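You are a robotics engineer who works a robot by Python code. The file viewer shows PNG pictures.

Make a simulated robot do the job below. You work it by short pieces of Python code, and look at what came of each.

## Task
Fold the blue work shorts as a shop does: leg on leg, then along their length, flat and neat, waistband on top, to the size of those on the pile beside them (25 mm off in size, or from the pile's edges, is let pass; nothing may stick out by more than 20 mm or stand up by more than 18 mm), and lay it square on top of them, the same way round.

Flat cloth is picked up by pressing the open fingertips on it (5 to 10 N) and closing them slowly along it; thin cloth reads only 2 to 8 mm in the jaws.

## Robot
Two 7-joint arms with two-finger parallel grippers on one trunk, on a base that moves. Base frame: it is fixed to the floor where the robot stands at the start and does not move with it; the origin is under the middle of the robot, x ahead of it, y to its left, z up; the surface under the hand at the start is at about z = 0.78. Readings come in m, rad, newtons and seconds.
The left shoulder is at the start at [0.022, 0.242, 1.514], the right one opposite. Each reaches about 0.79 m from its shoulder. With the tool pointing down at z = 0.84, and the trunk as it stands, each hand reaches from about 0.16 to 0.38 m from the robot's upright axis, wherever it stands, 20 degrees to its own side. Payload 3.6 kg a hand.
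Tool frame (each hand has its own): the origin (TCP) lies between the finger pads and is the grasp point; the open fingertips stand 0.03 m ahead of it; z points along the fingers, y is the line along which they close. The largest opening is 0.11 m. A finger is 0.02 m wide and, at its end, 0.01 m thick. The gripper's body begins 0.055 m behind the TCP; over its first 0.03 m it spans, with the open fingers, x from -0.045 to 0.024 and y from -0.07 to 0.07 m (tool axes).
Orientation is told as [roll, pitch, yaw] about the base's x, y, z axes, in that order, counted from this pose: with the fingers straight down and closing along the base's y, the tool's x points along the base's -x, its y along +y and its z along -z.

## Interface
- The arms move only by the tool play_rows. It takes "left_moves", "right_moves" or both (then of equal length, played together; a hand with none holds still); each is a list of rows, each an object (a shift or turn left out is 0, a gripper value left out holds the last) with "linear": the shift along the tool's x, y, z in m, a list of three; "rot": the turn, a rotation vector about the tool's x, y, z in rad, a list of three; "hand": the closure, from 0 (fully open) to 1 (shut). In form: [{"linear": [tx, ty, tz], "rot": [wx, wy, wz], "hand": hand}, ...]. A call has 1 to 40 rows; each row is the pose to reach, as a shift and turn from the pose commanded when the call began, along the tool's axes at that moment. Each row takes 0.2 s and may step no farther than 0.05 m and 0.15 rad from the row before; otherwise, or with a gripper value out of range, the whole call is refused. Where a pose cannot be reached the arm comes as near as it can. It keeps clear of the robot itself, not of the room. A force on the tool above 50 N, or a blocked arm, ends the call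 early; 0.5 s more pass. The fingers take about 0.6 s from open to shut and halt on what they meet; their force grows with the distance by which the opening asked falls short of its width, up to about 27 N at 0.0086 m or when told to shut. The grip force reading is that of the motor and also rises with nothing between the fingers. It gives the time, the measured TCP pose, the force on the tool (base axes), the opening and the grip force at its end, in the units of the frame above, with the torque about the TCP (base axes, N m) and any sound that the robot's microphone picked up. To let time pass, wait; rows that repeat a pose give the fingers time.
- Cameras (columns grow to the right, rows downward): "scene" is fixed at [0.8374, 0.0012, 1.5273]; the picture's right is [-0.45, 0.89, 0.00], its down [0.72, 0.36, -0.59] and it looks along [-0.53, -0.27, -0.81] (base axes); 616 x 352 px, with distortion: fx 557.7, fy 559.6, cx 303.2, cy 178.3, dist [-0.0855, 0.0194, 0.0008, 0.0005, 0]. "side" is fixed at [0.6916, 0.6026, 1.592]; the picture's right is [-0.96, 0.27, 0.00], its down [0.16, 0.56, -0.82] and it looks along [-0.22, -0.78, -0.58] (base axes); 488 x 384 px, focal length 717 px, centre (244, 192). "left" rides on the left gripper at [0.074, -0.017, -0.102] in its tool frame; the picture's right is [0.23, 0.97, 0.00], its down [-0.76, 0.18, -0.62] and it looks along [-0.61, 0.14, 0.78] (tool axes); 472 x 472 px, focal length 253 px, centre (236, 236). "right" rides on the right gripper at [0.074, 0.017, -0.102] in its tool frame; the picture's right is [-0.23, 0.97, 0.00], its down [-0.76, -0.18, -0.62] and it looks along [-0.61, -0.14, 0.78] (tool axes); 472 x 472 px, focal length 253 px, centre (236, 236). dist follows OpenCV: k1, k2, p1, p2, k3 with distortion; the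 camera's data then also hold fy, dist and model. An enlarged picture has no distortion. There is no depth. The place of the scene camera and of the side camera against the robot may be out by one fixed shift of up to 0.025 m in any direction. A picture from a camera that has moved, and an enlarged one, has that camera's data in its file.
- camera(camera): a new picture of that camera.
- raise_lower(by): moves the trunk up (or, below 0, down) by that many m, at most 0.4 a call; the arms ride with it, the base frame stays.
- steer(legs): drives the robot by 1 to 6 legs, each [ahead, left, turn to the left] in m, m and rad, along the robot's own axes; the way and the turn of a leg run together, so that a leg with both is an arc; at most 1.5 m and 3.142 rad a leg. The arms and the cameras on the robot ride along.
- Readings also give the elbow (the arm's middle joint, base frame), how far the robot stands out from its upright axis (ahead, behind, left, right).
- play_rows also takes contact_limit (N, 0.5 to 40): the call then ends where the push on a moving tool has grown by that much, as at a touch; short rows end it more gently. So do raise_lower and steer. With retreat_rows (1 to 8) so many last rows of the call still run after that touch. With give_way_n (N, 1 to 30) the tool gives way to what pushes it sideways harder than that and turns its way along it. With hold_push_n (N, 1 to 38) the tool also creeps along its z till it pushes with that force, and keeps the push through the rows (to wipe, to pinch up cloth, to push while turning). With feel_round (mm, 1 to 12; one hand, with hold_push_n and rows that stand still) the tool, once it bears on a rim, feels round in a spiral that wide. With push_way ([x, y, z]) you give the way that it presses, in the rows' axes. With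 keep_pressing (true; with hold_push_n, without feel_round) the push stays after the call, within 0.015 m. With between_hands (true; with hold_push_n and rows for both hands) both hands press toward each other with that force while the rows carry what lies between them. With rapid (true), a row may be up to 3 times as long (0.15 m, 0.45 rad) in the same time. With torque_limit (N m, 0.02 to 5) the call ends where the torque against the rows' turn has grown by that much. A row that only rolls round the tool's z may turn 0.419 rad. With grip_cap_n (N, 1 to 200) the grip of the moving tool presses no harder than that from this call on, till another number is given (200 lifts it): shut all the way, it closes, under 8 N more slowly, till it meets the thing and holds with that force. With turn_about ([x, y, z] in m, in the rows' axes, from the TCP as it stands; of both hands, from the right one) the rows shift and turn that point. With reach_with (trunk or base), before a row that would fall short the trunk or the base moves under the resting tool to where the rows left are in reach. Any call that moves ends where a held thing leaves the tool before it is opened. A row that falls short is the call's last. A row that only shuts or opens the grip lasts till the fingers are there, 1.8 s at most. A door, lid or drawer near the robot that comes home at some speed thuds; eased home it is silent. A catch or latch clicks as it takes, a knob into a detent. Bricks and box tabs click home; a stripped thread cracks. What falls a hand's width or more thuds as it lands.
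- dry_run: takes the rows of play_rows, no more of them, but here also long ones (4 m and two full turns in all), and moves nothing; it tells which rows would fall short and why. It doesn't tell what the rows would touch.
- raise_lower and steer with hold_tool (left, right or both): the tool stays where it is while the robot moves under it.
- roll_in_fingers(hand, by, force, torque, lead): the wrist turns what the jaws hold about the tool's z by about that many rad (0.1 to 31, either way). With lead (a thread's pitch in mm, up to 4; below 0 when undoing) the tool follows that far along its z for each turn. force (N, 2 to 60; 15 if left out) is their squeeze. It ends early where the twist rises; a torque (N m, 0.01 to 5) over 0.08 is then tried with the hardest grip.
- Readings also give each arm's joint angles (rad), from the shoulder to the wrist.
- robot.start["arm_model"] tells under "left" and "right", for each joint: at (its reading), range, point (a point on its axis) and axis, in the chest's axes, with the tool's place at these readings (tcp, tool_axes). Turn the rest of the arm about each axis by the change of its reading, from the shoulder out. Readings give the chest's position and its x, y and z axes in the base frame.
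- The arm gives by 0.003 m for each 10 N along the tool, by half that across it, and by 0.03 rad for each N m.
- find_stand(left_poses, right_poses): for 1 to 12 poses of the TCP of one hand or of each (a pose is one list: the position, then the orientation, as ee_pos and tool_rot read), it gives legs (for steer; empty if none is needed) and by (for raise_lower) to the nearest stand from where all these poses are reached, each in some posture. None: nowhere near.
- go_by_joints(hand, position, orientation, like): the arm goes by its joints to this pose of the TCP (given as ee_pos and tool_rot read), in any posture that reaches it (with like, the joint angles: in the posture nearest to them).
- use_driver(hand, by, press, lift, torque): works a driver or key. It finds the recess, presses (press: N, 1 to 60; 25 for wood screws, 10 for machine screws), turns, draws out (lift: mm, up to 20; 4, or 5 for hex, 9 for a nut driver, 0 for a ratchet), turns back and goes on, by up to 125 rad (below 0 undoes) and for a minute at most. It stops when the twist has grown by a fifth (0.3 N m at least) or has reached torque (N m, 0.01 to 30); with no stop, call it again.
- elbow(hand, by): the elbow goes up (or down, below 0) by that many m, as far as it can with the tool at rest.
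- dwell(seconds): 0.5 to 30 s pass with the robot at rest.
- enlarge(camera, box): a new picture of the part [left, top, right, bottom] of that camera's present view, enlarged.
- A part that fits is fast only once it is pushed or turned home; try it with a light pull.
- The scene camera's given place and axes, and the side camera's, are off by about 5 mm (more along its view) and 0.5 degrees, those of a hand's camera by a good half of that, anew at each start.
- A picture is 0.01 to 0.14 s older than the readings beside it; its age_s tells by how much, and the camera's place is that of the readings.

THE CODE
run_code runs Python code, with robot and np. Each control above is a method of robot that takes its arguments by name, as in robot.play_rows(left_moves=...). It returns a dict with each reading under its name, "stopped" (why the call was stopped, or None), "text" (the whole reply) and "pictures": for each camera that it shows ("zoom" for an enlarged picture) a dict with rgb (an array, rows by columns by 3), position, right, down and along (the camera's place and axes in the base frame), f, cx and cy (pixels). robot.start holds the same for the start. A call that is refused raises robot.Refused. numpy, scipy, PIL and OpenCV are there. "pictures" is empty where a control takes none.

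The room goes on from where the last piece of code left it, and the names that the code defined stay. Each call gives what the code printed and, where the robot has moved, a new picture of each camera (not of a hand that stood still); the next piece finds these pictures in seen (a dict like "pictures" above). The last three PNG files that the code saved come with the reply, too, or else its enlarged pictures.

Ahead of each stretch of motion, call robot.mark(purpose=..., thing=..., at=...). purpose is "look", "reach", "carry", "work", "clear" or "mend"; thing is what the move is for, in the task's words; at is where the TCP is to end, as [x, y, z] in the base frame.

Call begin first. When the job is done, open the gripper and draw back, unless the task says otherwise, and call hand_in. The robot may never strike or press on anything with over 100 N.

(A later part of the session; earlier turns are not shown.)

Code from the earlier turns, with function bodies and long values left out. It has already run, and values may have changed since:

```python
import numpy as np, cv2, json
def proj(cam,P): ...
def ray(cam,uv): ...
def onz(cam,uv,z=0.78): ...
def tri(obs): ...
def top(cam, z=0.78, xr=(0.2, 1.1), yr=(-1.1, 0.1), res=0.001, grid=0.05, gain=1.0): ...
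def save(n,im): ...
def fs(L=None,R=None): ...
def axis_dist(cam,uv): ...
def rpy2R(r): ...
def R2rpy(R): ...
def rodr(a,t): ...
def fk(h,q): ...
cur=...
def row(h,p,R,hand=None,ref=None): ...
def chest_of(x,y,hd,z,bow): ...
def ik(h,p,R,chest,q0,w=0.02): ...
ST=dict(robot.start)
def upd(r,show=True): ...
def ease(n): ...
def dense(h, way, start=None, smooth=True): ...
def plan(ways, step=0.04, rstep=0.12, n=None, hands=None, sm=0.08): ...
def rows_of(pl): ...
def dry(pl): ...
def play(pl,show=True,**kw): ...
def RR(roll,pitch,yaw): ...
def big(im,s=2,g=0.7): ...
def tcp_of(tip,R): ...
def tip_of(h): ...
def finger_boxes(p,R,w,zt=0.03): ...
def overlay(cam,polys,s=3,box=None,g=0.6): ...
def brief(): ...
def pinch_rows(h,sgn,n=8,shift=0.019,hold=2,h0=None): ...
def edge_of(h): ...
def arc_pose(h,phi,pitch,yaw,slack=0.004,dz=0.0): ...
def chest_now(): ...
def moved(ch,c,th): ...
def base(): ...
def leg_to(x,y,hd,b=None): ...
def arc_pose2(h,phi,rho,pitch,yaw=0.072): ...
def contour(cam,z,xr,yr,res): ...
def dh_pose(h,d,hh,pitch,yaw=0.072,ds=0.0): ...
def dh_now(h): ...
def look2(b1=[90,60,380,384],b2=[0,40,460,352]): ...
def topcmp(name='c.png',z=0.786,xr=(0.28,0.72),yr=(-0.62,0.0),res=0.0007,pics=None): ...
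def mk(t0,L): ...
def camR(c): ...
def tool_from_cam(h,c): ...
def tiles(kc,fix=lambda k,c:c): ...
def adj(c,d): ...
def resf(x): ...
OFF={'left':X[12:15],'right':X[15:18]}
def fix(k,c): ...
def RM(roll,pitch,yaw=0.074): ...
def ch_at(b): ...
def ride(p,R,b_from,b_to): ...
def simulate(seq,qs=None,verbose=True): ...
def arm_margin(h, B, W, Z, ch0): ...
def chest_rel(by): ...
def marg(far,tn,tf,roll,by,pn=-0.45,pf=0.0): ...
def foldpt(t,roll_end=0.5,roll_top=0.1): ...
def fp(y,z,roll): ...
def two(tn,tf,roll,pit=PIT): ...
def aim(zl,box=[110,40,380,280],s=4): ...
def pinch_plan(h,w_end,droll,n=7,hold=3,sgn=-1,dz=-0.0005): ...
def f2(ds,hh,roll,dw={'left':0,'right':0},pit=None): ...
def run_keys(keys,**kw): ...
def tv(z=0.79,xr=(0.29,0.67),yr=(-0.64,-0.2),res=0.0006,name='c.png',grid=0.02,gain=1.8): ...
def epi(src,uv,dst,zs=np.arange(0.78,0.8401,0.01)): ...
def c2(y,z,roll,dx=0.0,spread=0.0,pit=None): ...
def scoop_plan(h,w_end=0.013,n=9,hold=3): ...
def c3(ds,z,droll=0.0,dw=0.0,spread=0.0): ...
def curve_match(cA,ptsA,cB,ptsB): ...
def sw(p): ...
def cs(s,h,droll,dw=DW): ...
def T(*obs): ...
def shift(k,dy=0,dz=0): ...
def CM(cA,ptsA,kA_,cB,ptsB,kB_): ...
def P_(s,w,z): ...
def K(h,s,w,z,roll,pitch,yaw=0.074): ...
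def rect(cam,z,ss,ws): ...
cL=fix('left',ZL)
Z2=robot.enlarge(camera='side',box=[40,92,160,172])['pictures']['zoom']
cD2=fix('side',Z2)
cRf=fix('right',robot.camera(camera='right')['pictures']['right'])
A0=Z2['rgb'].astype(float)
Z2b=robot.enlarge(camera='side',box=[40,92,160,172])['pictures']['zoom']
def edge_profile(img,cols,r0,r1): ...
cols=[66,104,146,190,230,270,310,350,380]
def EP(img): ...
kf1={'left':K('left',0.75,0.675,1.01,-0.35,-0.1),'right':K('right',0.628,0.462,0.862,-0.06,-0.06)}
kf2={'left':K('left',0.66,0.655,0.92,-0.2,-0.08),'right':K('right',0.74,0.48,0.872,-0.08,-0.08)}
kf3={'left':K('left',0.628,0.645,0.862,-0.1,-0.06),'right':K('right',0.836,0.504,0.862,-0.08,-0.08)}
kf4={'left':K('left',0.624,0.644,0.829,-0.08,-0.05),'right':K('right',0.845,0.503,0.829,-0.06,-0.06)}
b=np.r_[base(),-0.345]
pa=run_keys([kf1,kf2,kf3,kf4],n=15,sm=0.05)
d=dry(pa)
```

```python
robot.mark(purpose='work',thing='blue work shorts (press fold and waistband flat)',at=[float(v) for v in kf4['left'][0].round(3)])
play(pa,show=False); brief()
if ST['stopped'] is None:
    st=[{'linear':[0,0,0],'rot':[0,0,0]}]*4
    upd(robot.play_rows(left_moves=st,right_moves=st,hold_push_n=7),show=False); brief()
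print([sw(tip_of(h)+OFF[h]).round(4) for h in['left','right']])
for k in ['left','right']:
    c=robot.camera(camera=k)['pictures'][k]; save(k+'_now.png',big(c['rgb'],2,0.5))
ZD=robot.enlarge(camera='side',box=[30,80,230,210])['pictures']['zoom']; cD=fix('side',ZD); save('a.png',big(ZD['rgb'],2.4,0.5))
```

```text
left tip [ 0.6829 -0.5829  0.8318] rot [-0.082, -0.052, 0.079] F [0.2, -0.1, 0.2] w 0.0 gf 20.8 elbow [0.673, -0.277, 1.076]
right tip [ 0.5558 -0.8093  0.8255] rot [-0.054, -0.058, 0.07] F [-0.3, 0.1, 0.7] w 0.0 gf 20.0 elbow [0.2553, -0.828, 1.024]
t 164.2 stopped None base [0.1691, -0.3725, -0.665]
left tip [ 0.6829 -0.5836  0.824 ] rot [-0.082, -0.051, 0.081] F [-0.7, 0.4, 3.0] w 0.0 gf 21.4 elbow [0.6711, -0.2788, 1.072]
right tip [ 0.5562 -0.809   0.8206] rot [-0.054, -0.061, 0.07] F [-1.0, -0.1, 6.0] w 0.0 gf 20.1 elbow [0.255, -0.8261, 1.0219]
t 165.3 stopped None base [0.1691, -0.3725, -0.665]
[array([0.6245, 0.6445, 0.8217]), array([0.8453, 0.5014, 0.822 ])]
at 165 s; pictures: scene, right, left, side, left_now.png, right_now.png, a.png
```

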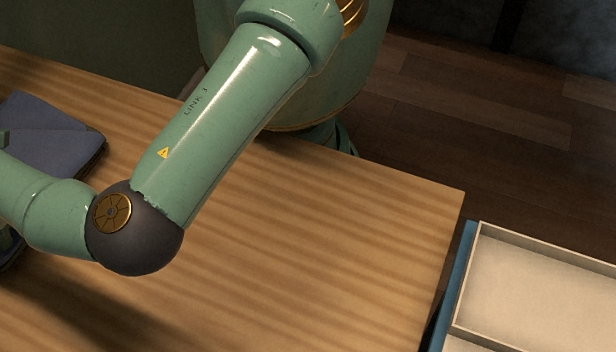

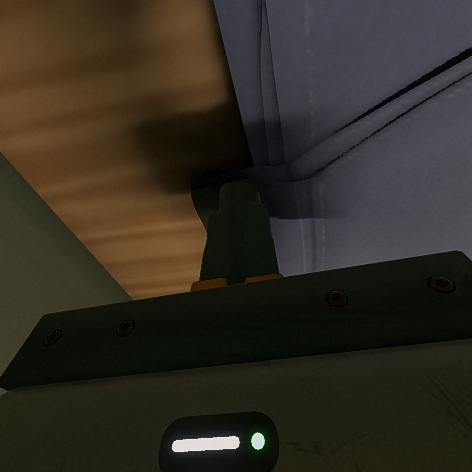

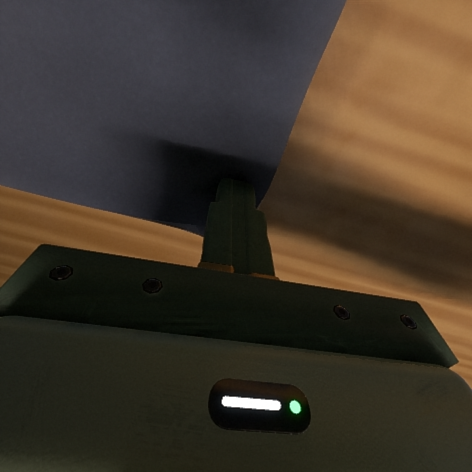

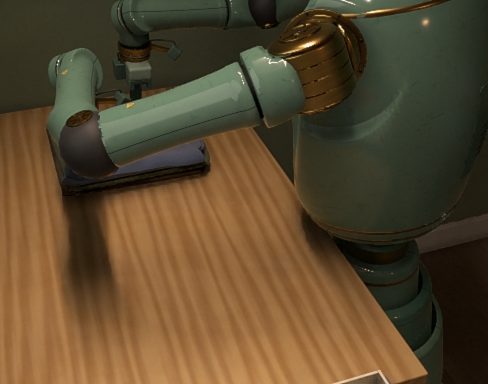

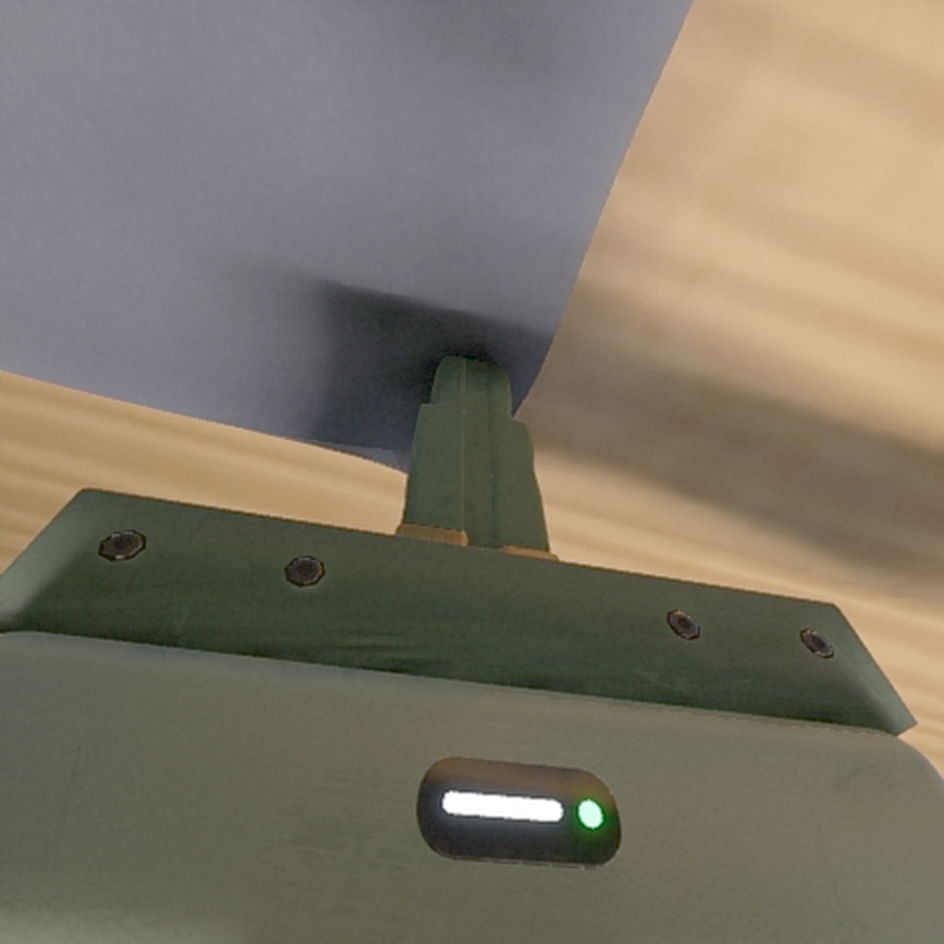

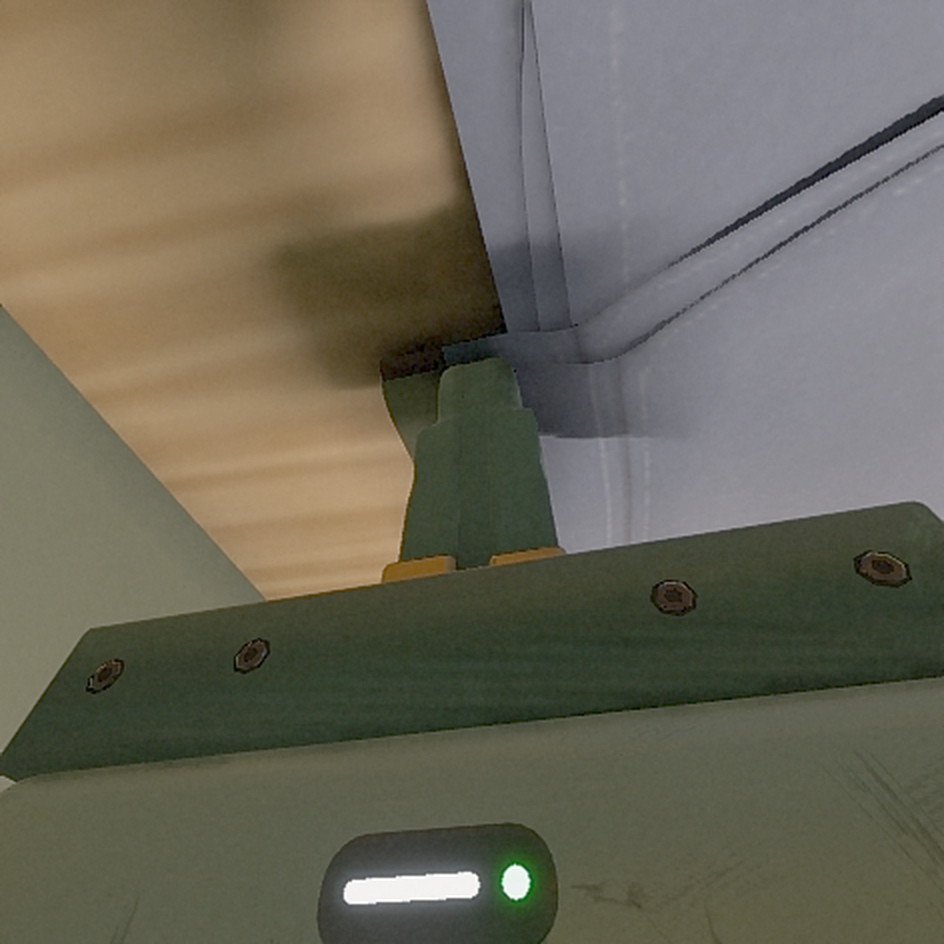

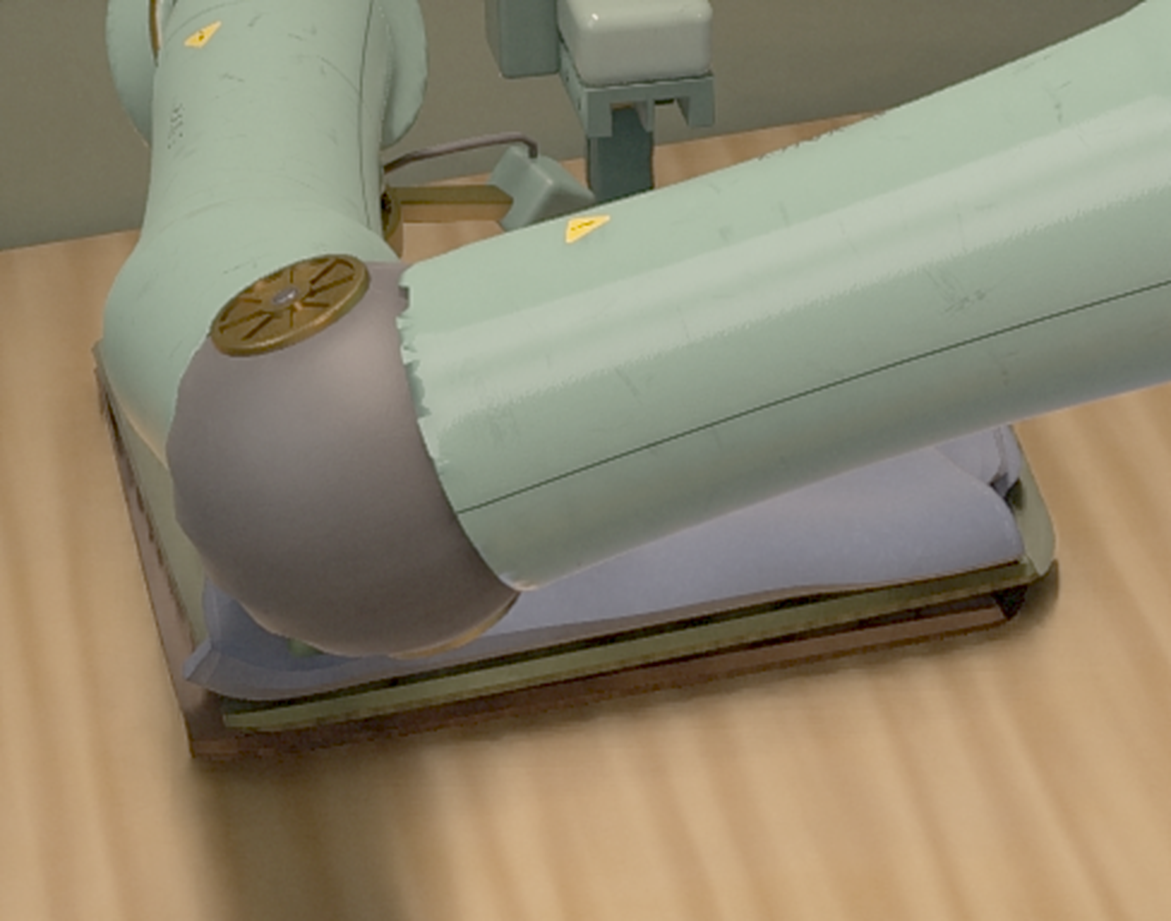

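```python
Z1=robot.enlarge(camera='scene',box=[0,80,120,170])['pictures']['zoom']; save('b.png',big(Z1['rgb'],2,0.5)); cS=fix('scene',Z1)
```

```text
at 165 s; pictures: b.png
```

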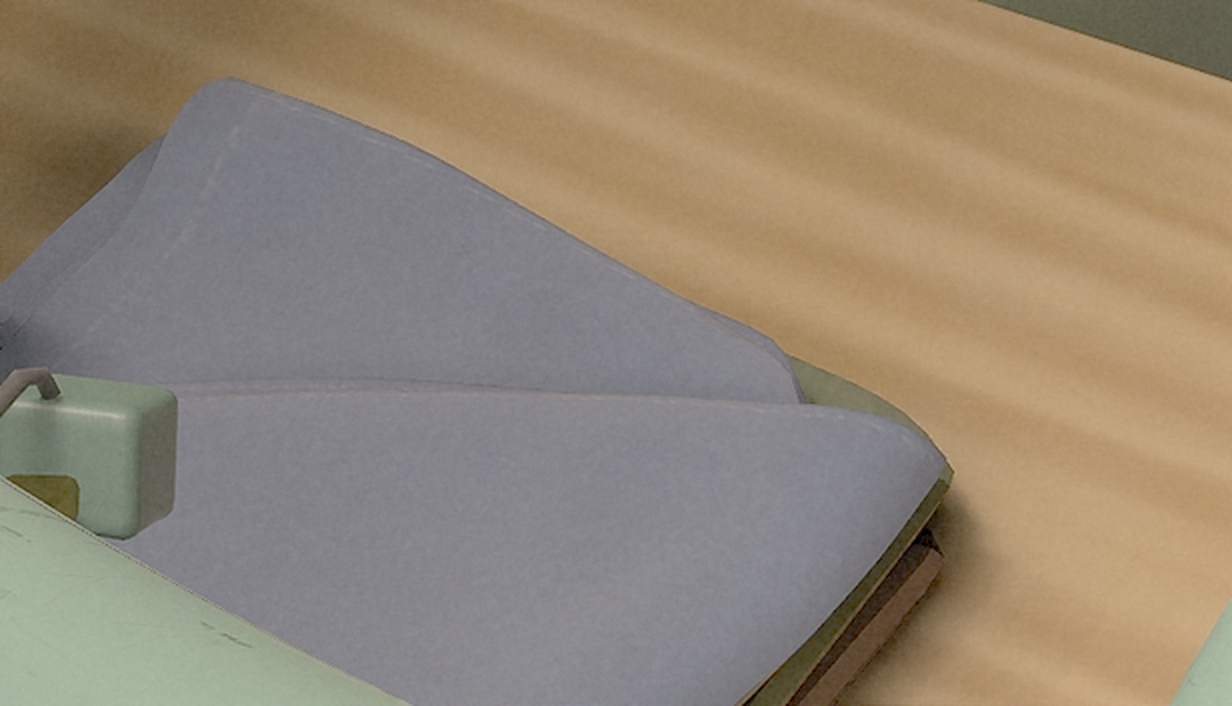

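```python
print('hem corner',T((cS,(231,77),2),(cD,(918,223),2.4)))
CM(cS,[(300,97),(400,142),(500,195),(600,250)],2,cD,[(918,223),(935,250),(950,280),(963,315),(978,360),(995,410),(1003,440)],2.4)
CM(cS,[(205,88),(180,115),(160,150),(130,200)],2,cD,[(918,223),(895,220),(865,232),(835,248),(800,262),(760,267)],2.4)
```

```text
hem corner (array([0.81 , 0.394, 0.836]), array([0.0008, 0.0008]))
   (300, 97) [0.779 0.4   0.849] 0.0 [924. 233.]
   (400, 142) [0.759 0.397 0.839] 0.0 [950. 280.]
   (500, 195) [0.732 0.398 0.834] 0.0 [967. 327.]
   (600, 250) [0.706 0.4   0.829] 0.0 [983. 376.]
   (205, 88) [0.819 0.395 0.832] 0.0 [910. 222.]
   (180, 115) [0.815 0.406 0.835] 0.0 [884. 224.]
   (160, 150) [0.813 0.416 0.833] 0.0 [861. 234.]
   (130, 200) [0.814 0.428 0.828] 0.0 [829. 250.]
at 165 s; pictures: none, as the robot has not moved
```

```python
kg1={'left':K('left',0.630,0.646,0.862,-0.12,-0.06),'right':K('right',0.838,0.495,0.862,-0.05,-0.05)}
kg2={'left':K('left',0.74,0.657,0.872,-0.38,-0.14),'right':K('right',0.80,0.435,0.875,-0.02,-0.02)}
kg3={'left':K('left',0.832,0.664,0.864,-0.58,-0.19),'right':K('right',0.777,0.408,0.862,0.0,0.0)}
kg4={'left':K('left',0.845,0.665,0.827,-0.6,-0.2),'right':K('right',0.776,0.399,0.825,0.0,0.0)}
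b=np.r_[base(),-0.345]
simulate([('now',b,cur),('1',b,kg1),('2',b,kg2),('3',b,kg3),('4',b,kg4)]);
pa=run_keys([kg1,kg2,kg3,kg4],n=15,sm=0.05)
for i,(p,R,_) in enumerate(pa['right']):
    pa['right'][i]=(p,R,float(np.interp(i,[3,9],[1.0,0.56])))
d=dry(pa); print(d)
if d.startswith('every row'):
    robot.mark(purpose='work',thing='blue work shorts (press waistband and leg edge flat)',at=[float(v) for v in kg4['left'][0].round(3)])
    play(pa,show=False); brief()
    if ST['stopped'] is None:
        st=[{'linear':[0,0,0],'rot':[0,0,0]}]*5
        upd(robot.play_rows(left_moves=st,right_moves=st,hold_push_n=7),show=False); brief()
    print([sw(tip_of(h)+OFF[h]).round(4) for h in['left','right']])
    for k in ['left','right']:
        c=robot.camera(camera=k)['pictures'][k]; save(k+'_now.png',big(c['rgb'],2,0.5))
    ZD=robot.enlarge(camera='side',box=[30,80,230,210])['pictures']['zoom']; cD=fix('side',ZD); save('a.png',big(ZD['rgb'],2.4,0.5))
```

```text
now   left  err 0.0000 dist 0.463 elbow [ 0.67 -0.28  1.07] ymin -0.28 zmin 1.07 wrist(chest) [ 0.47  0.16 -0.05] q [ 1.36  0.57 -1.44  1.58  1.72 -1.72  2.28]
now   right err 0.0000 dist 0.515 elbow [ 0.25 -0.83  1.02] ymin -0.83 zmin 1.02 wrist(chest) [ 0.51 -0.1  -0.05] q [ 1.19  0.28 -1.09  1.29  1.58 -2.    0.77]
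1     left  err 0.0001 dist 0.452 elbow [ 0.68 -0.27  1.09] ymin -0.28 zmin 1.08 wrist(chest) [ 0.46  0.16 -0.02] q [ 1.43  0.59 -1.42  1.64  1.78 -1.76  2.32]
1     right err 0.0000 dist 0.500 elbow [ 0.25 -0.84  1.04] ymin -0.84 zmin 1.02 wrist(chest) [ 0.5  -0.1  -0.01] q [ 1.25  0.31 -1.1   1.38  1.73 -2.13  0.9 ]
2     left  err 0.0000 dist 0.494 elbow [ 0.66 -0.33  1.07] ymin -0.33 zmin 1.07 wrist(chest) [ 0.5   0.11 -0.02] q [ 1.38  0.4  -1.34  1.42  1.47 -1.5   2.2 ]
2     right err 0.0000 dist 0.437 elbow [ 0.22 -0.86  1.04] ymin -0.86 zmin 1.04 wrist(chest) [ 0.44 -0.11 -0.01] q [ 1.25  0.47 -1.17  1.71  1.92 -2.21  1.16]
3     left  err 0.0000 dist 0.543 elbow [ 0.63 -0.39  1.06] ymin -0.39 zmin 1.06 wrist(chest) [ 0.53  0.07 -0.04] q [ 1.35  0.18 -1.3   1.09  1.23 -1.18  2.05]
3     right err 0.0001 dist 0.412 elbow [ 0.2  -0.87  1.04] ymin -0.87 zmin 1.04 wrist(chest) [ 0.41 -0.12 -0.03] q [ 1.21  0.51 -1.2   1.83  1.93 -2.2   1.24]
4     left  err 0.0000 dist 0.561 elbow [ 0.61 -0.4   1.05] ymin -0.40 zmin 1.05 wrist(chest) [ 0.54  0.06 -0.08] q [ 1.31  0.11 -1.32  0.94  1.16 -1.04  1.97]
4     right err 0.0000 dist 0.413 elbow [ 0.19 -0.86  1.01] ymin -0.87 zmin 1.01 wrist(chest) [ 0.41 -0.12 -0.06] q [ 1.11  0.52 -1.19  1.83  1.8  -2.15  1.17]
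every row is in reach
left tip [ 0.7172 -0.8026  0.8282] rot [-0.604, -0.162, 0.183] F [0.9, -1.2, -0.2] w 0.0 gf 21.5 elbow [0.6091, -0.403, 1.0441]
right tip [ 0.4499 -0.7471  0.822 ] rot [-0.003, 0.002, 0.073] F [-0.1, -0.1, 0.0] w 0.0484 gf 0.1 elbow [0.187, -0.8629, 1.0131]
t 168.7 stopped None base [0.1691, -0.3725, -0.665]
left tip [ 0.7186 -0.8066  0.823 ] rot [-0.606, -0.162, 0.183] F [-0.1, 0.2, 3.4] w 0.0 gf 21.3 elbow [0.6031, -0.41, 1.0439]
right tip [ 0.4497 -0.7467  0.8169] rot [-0.007, -0.004, 0.075] F [-0.7, -1.8, 8.2] w 0.0484 gf 0.0 elbow [0.1851, -0.8608, 1.0099]
t 169.8 stopped None base [0.1691, -0.3725, -0.665]
[array([0.8493, 0.6656, 0.8206]), array([0.7762, 0.3991, 0.8183])]
at 170 s; pictures: scene, right, left, side, left_now.png, right_now.png, a.png
```

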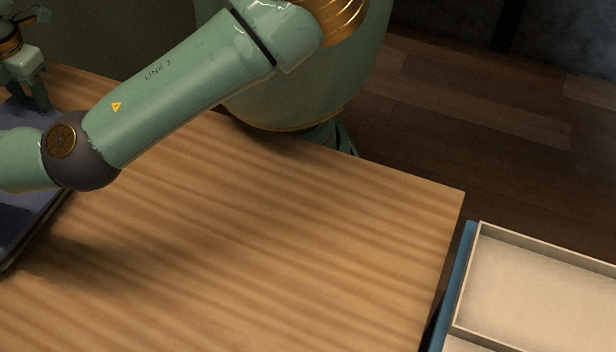

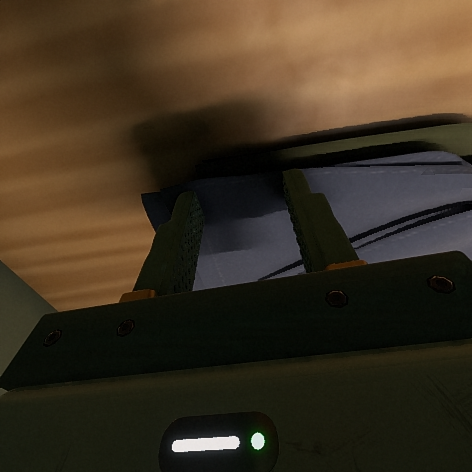

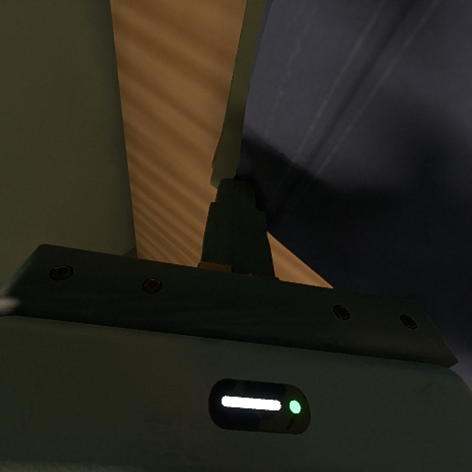

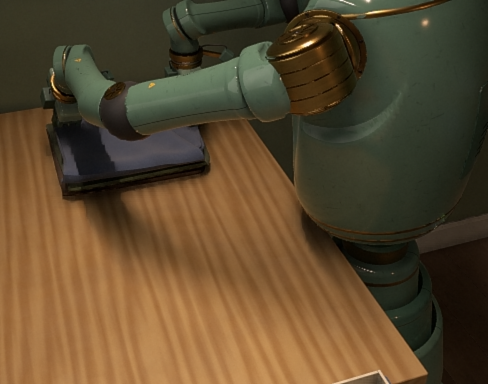

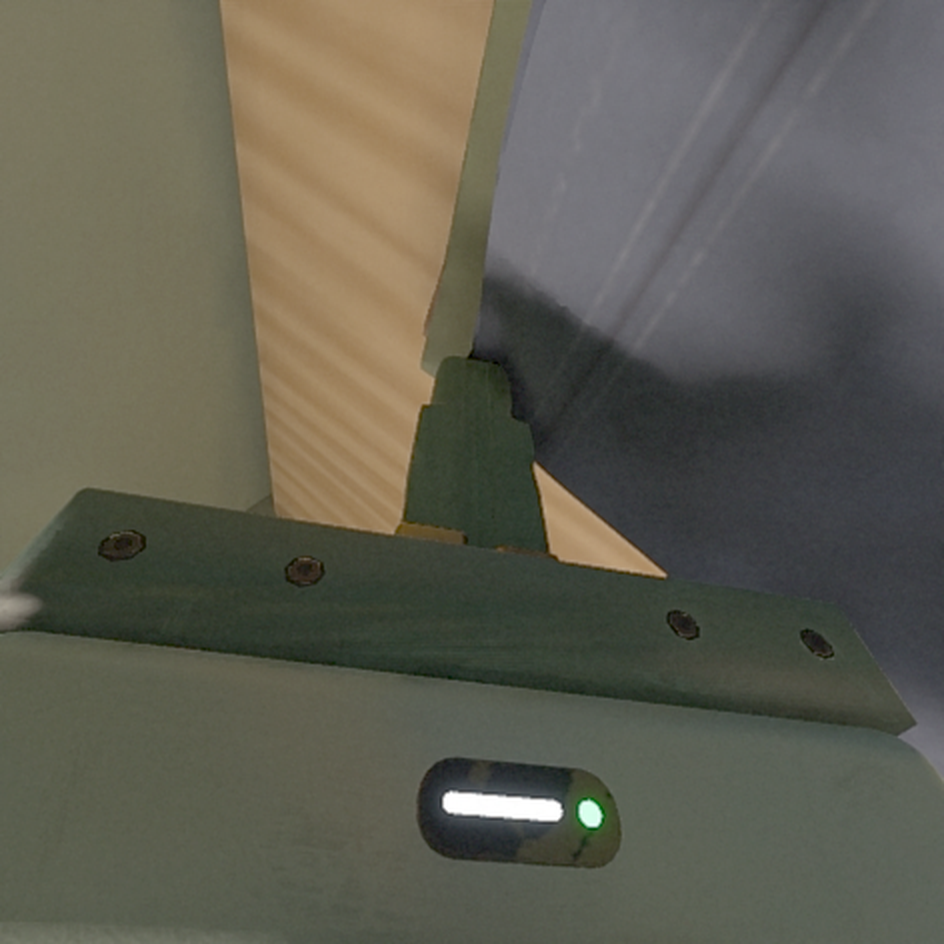

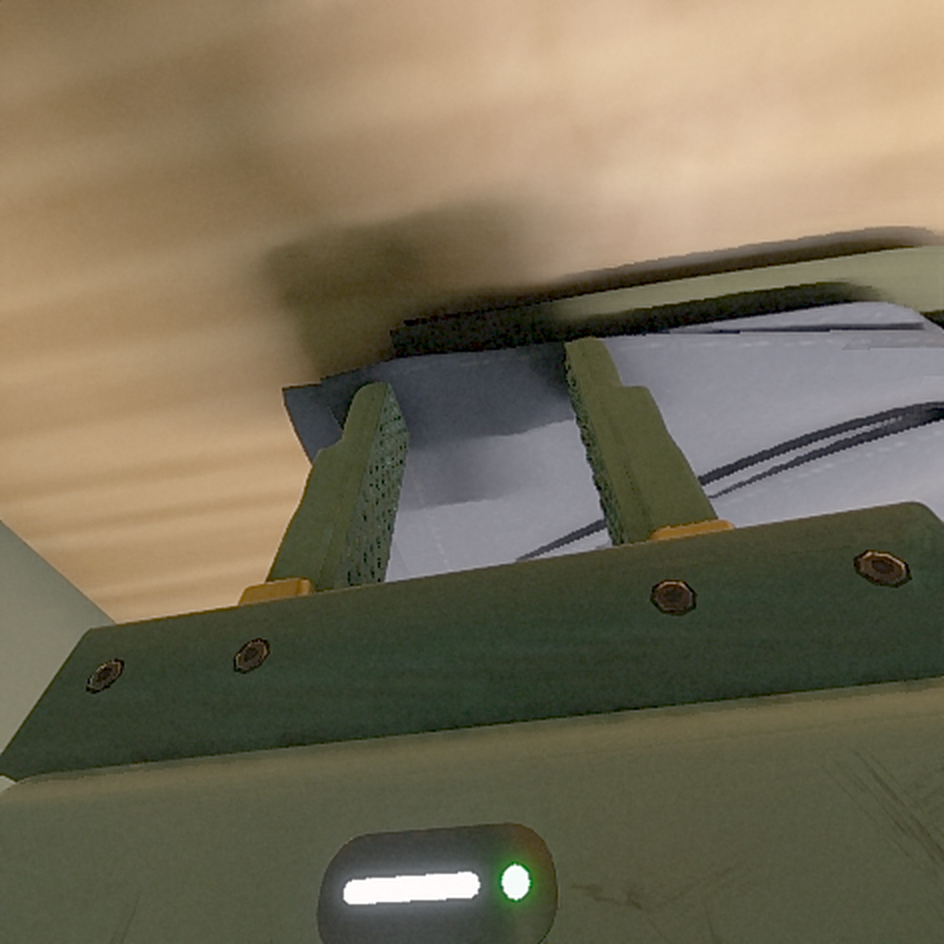

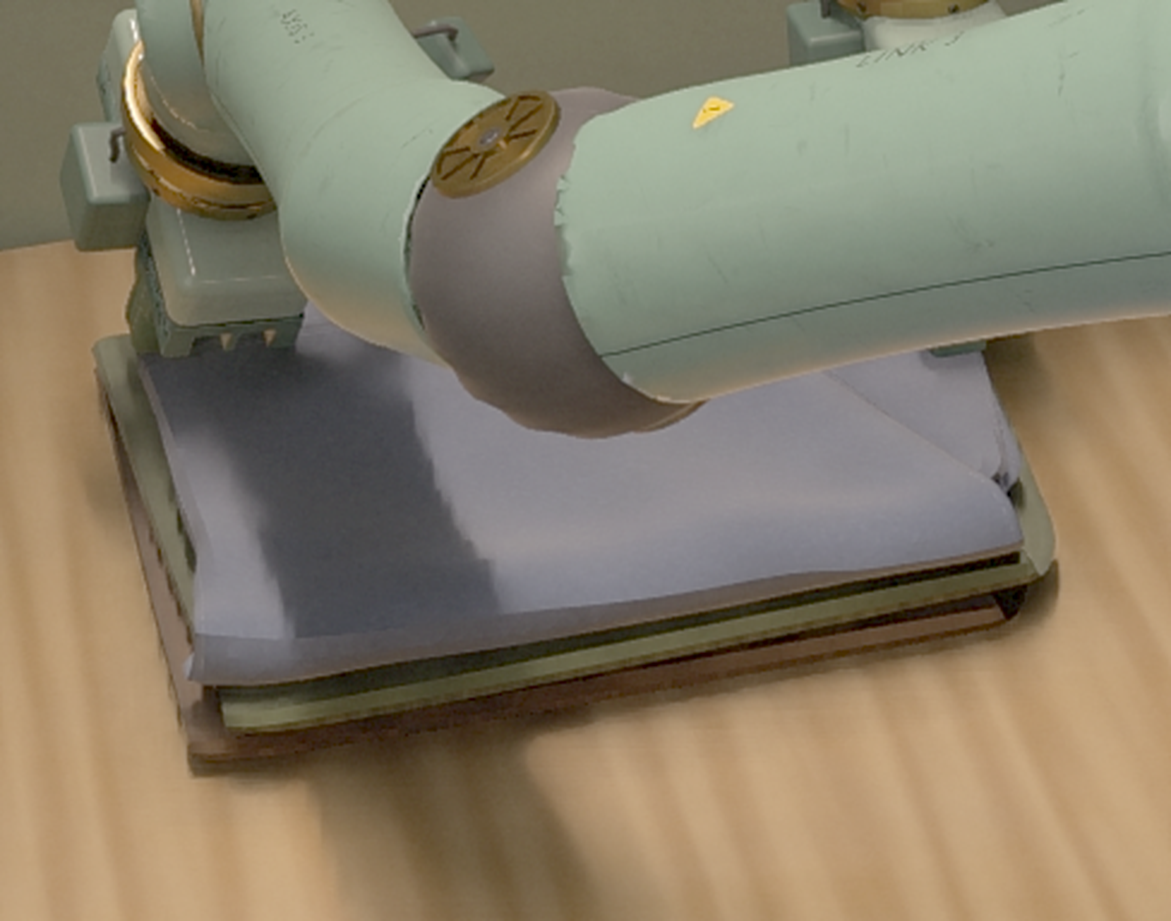

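```python
kh1={'left':K('left',0.838,0.667,0.87,-0.58,-0.19),'right':K('right',0.772,0.40,0.86,0.0,-0.05)}
kh2={'left':K('left',0.79,0.68,1.05,-0.4,-0.14),'right':K('right',0.70,0.43,0.955,0.0,-0.42)}
b=np.r_[base(),-0.345]
simulate([('now',b,cur),('1',b,kh1),('2',b,kh2)]);
pa=run_keys([kh1,kh2],n=12,sm=0.06)
for h,h0 in(('left',1.0),('right',0.56)):
    for i,(p,R,_) in enumerate(pa[h]): pa[h][i]=(p,R,float(np.interp(i,[3,9],[h0,0.0])))
d=dry(pa); print(d)
```

```text
now   left  err 0.0001 dist 0.567 elbow [ 0.6  -0.41  1.04] ymin -0.41 zmin 1.04 wrist(chest) [ 0.55  0.06 -0.08] q [ 1.3   0.08 -1.3   0.88  1.16 -1.02  1.92]
now   right err 0.0000 dist 0.414 elbow [ 0.18 -0.86  1.01] ymin -0.86 zmin 1.01 wrist(chest) [ 0.41 -0.12 -0.07] q [ 1.1   0.52 -1.2   1.82  1.77 -2.12  1.15]
1     left  err 0.0000 dist 0.548 elbow [ 0.62 -0.39  1.06] ymin -0.41 zmin 1.05 wrist(chest) [ 0.54  0.07 -0.03] q [ 1.36  0.16 -1.27  1.05  1.24 -1.19  2.02]
1     right err 0.0000 dist 0.394 elbow [ 0.18 -0.87  1.03] ymin -0.87 zmin 1.01 wrist(chest) [ 0.39 -0.12 -0.03] q [ 1.18  0.55 -1.19  1.91  1.87 -2.15  1.23]
2     left  err 0.0000 dist 0.543 elbow [ 0.65 -0.39  1.17] ymin -0.39 zmin 1.08 wrist(chest) [0.51 0.09 0.17] q [ 1.7   0.21 -1.18  1.1   1.78 -1.8   2.15]
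2     right err 0.0000 dist 0.313 elbow [ 0.2  -0.87  1.05] ymin -0.87 zmin 1.03 wrist(chest) [ 0.3  -0.1   0.03] q [ 1.24  0.51 -1.12  2.24  1.74 -2.08  1.48]
every row is in reach
at 170 s; pictures: scene, side
```

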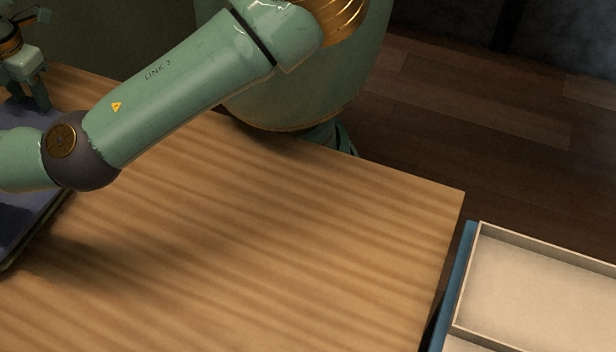

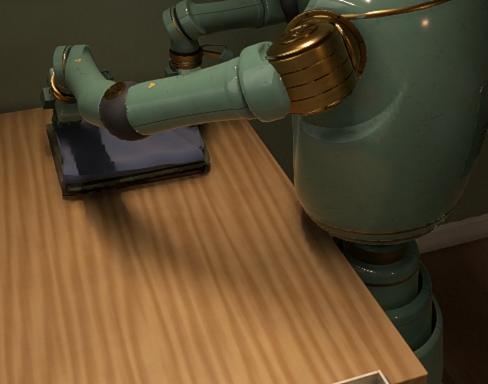

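```python
robot.mark(purpose='clear',thing='blue work shorts',at=[float(v) for v in kh2['left'][0].round(3)])
play(pa,show=False); brief()
ZD=robot.enlarge(camera='side',box=[30,80,230,210])['pictures']['zoom']; cD=fix('side',ZD); save('a.png',big(ZD['rgb'],2.4,0.5))
ZR=robot.enlarge(camera='right',box=[70,0,400,330])['pictures']['zoom']; cR3=fix('right',ZR); save('b.png',big(ZR['rgb'],2.4,0.5))
ZL=robot.enlarge(camera='left',box=[220,0,472,252])['pictures']['zoom']; cL=fix('left',ZL); save('c.png',big(ZL['rgb'],2.2,0.5))
```

```text
left tip [ 0.7296 -0.7466  1.0496] rot [-0.409, -0.131, 0.131] F [0.3, -0.5, -0.7] w 0.11 gf 0.1 elbow [0.6479, -0.3902, 1.165]
right tip [ 0.4771 -0.6698  0.9505] rot [0.003, -0.407, 0.071] F [0.0, 0.0, -0.2] w 0.1096 gf 0.0 elbow [0.2051, -0.8731, 1.047]
t 172.7 stopped None base [0.1691, -0.3725, -0.665]
at 173 s; pictures: scene, right, left, side, a.png, b.png, c.png
```

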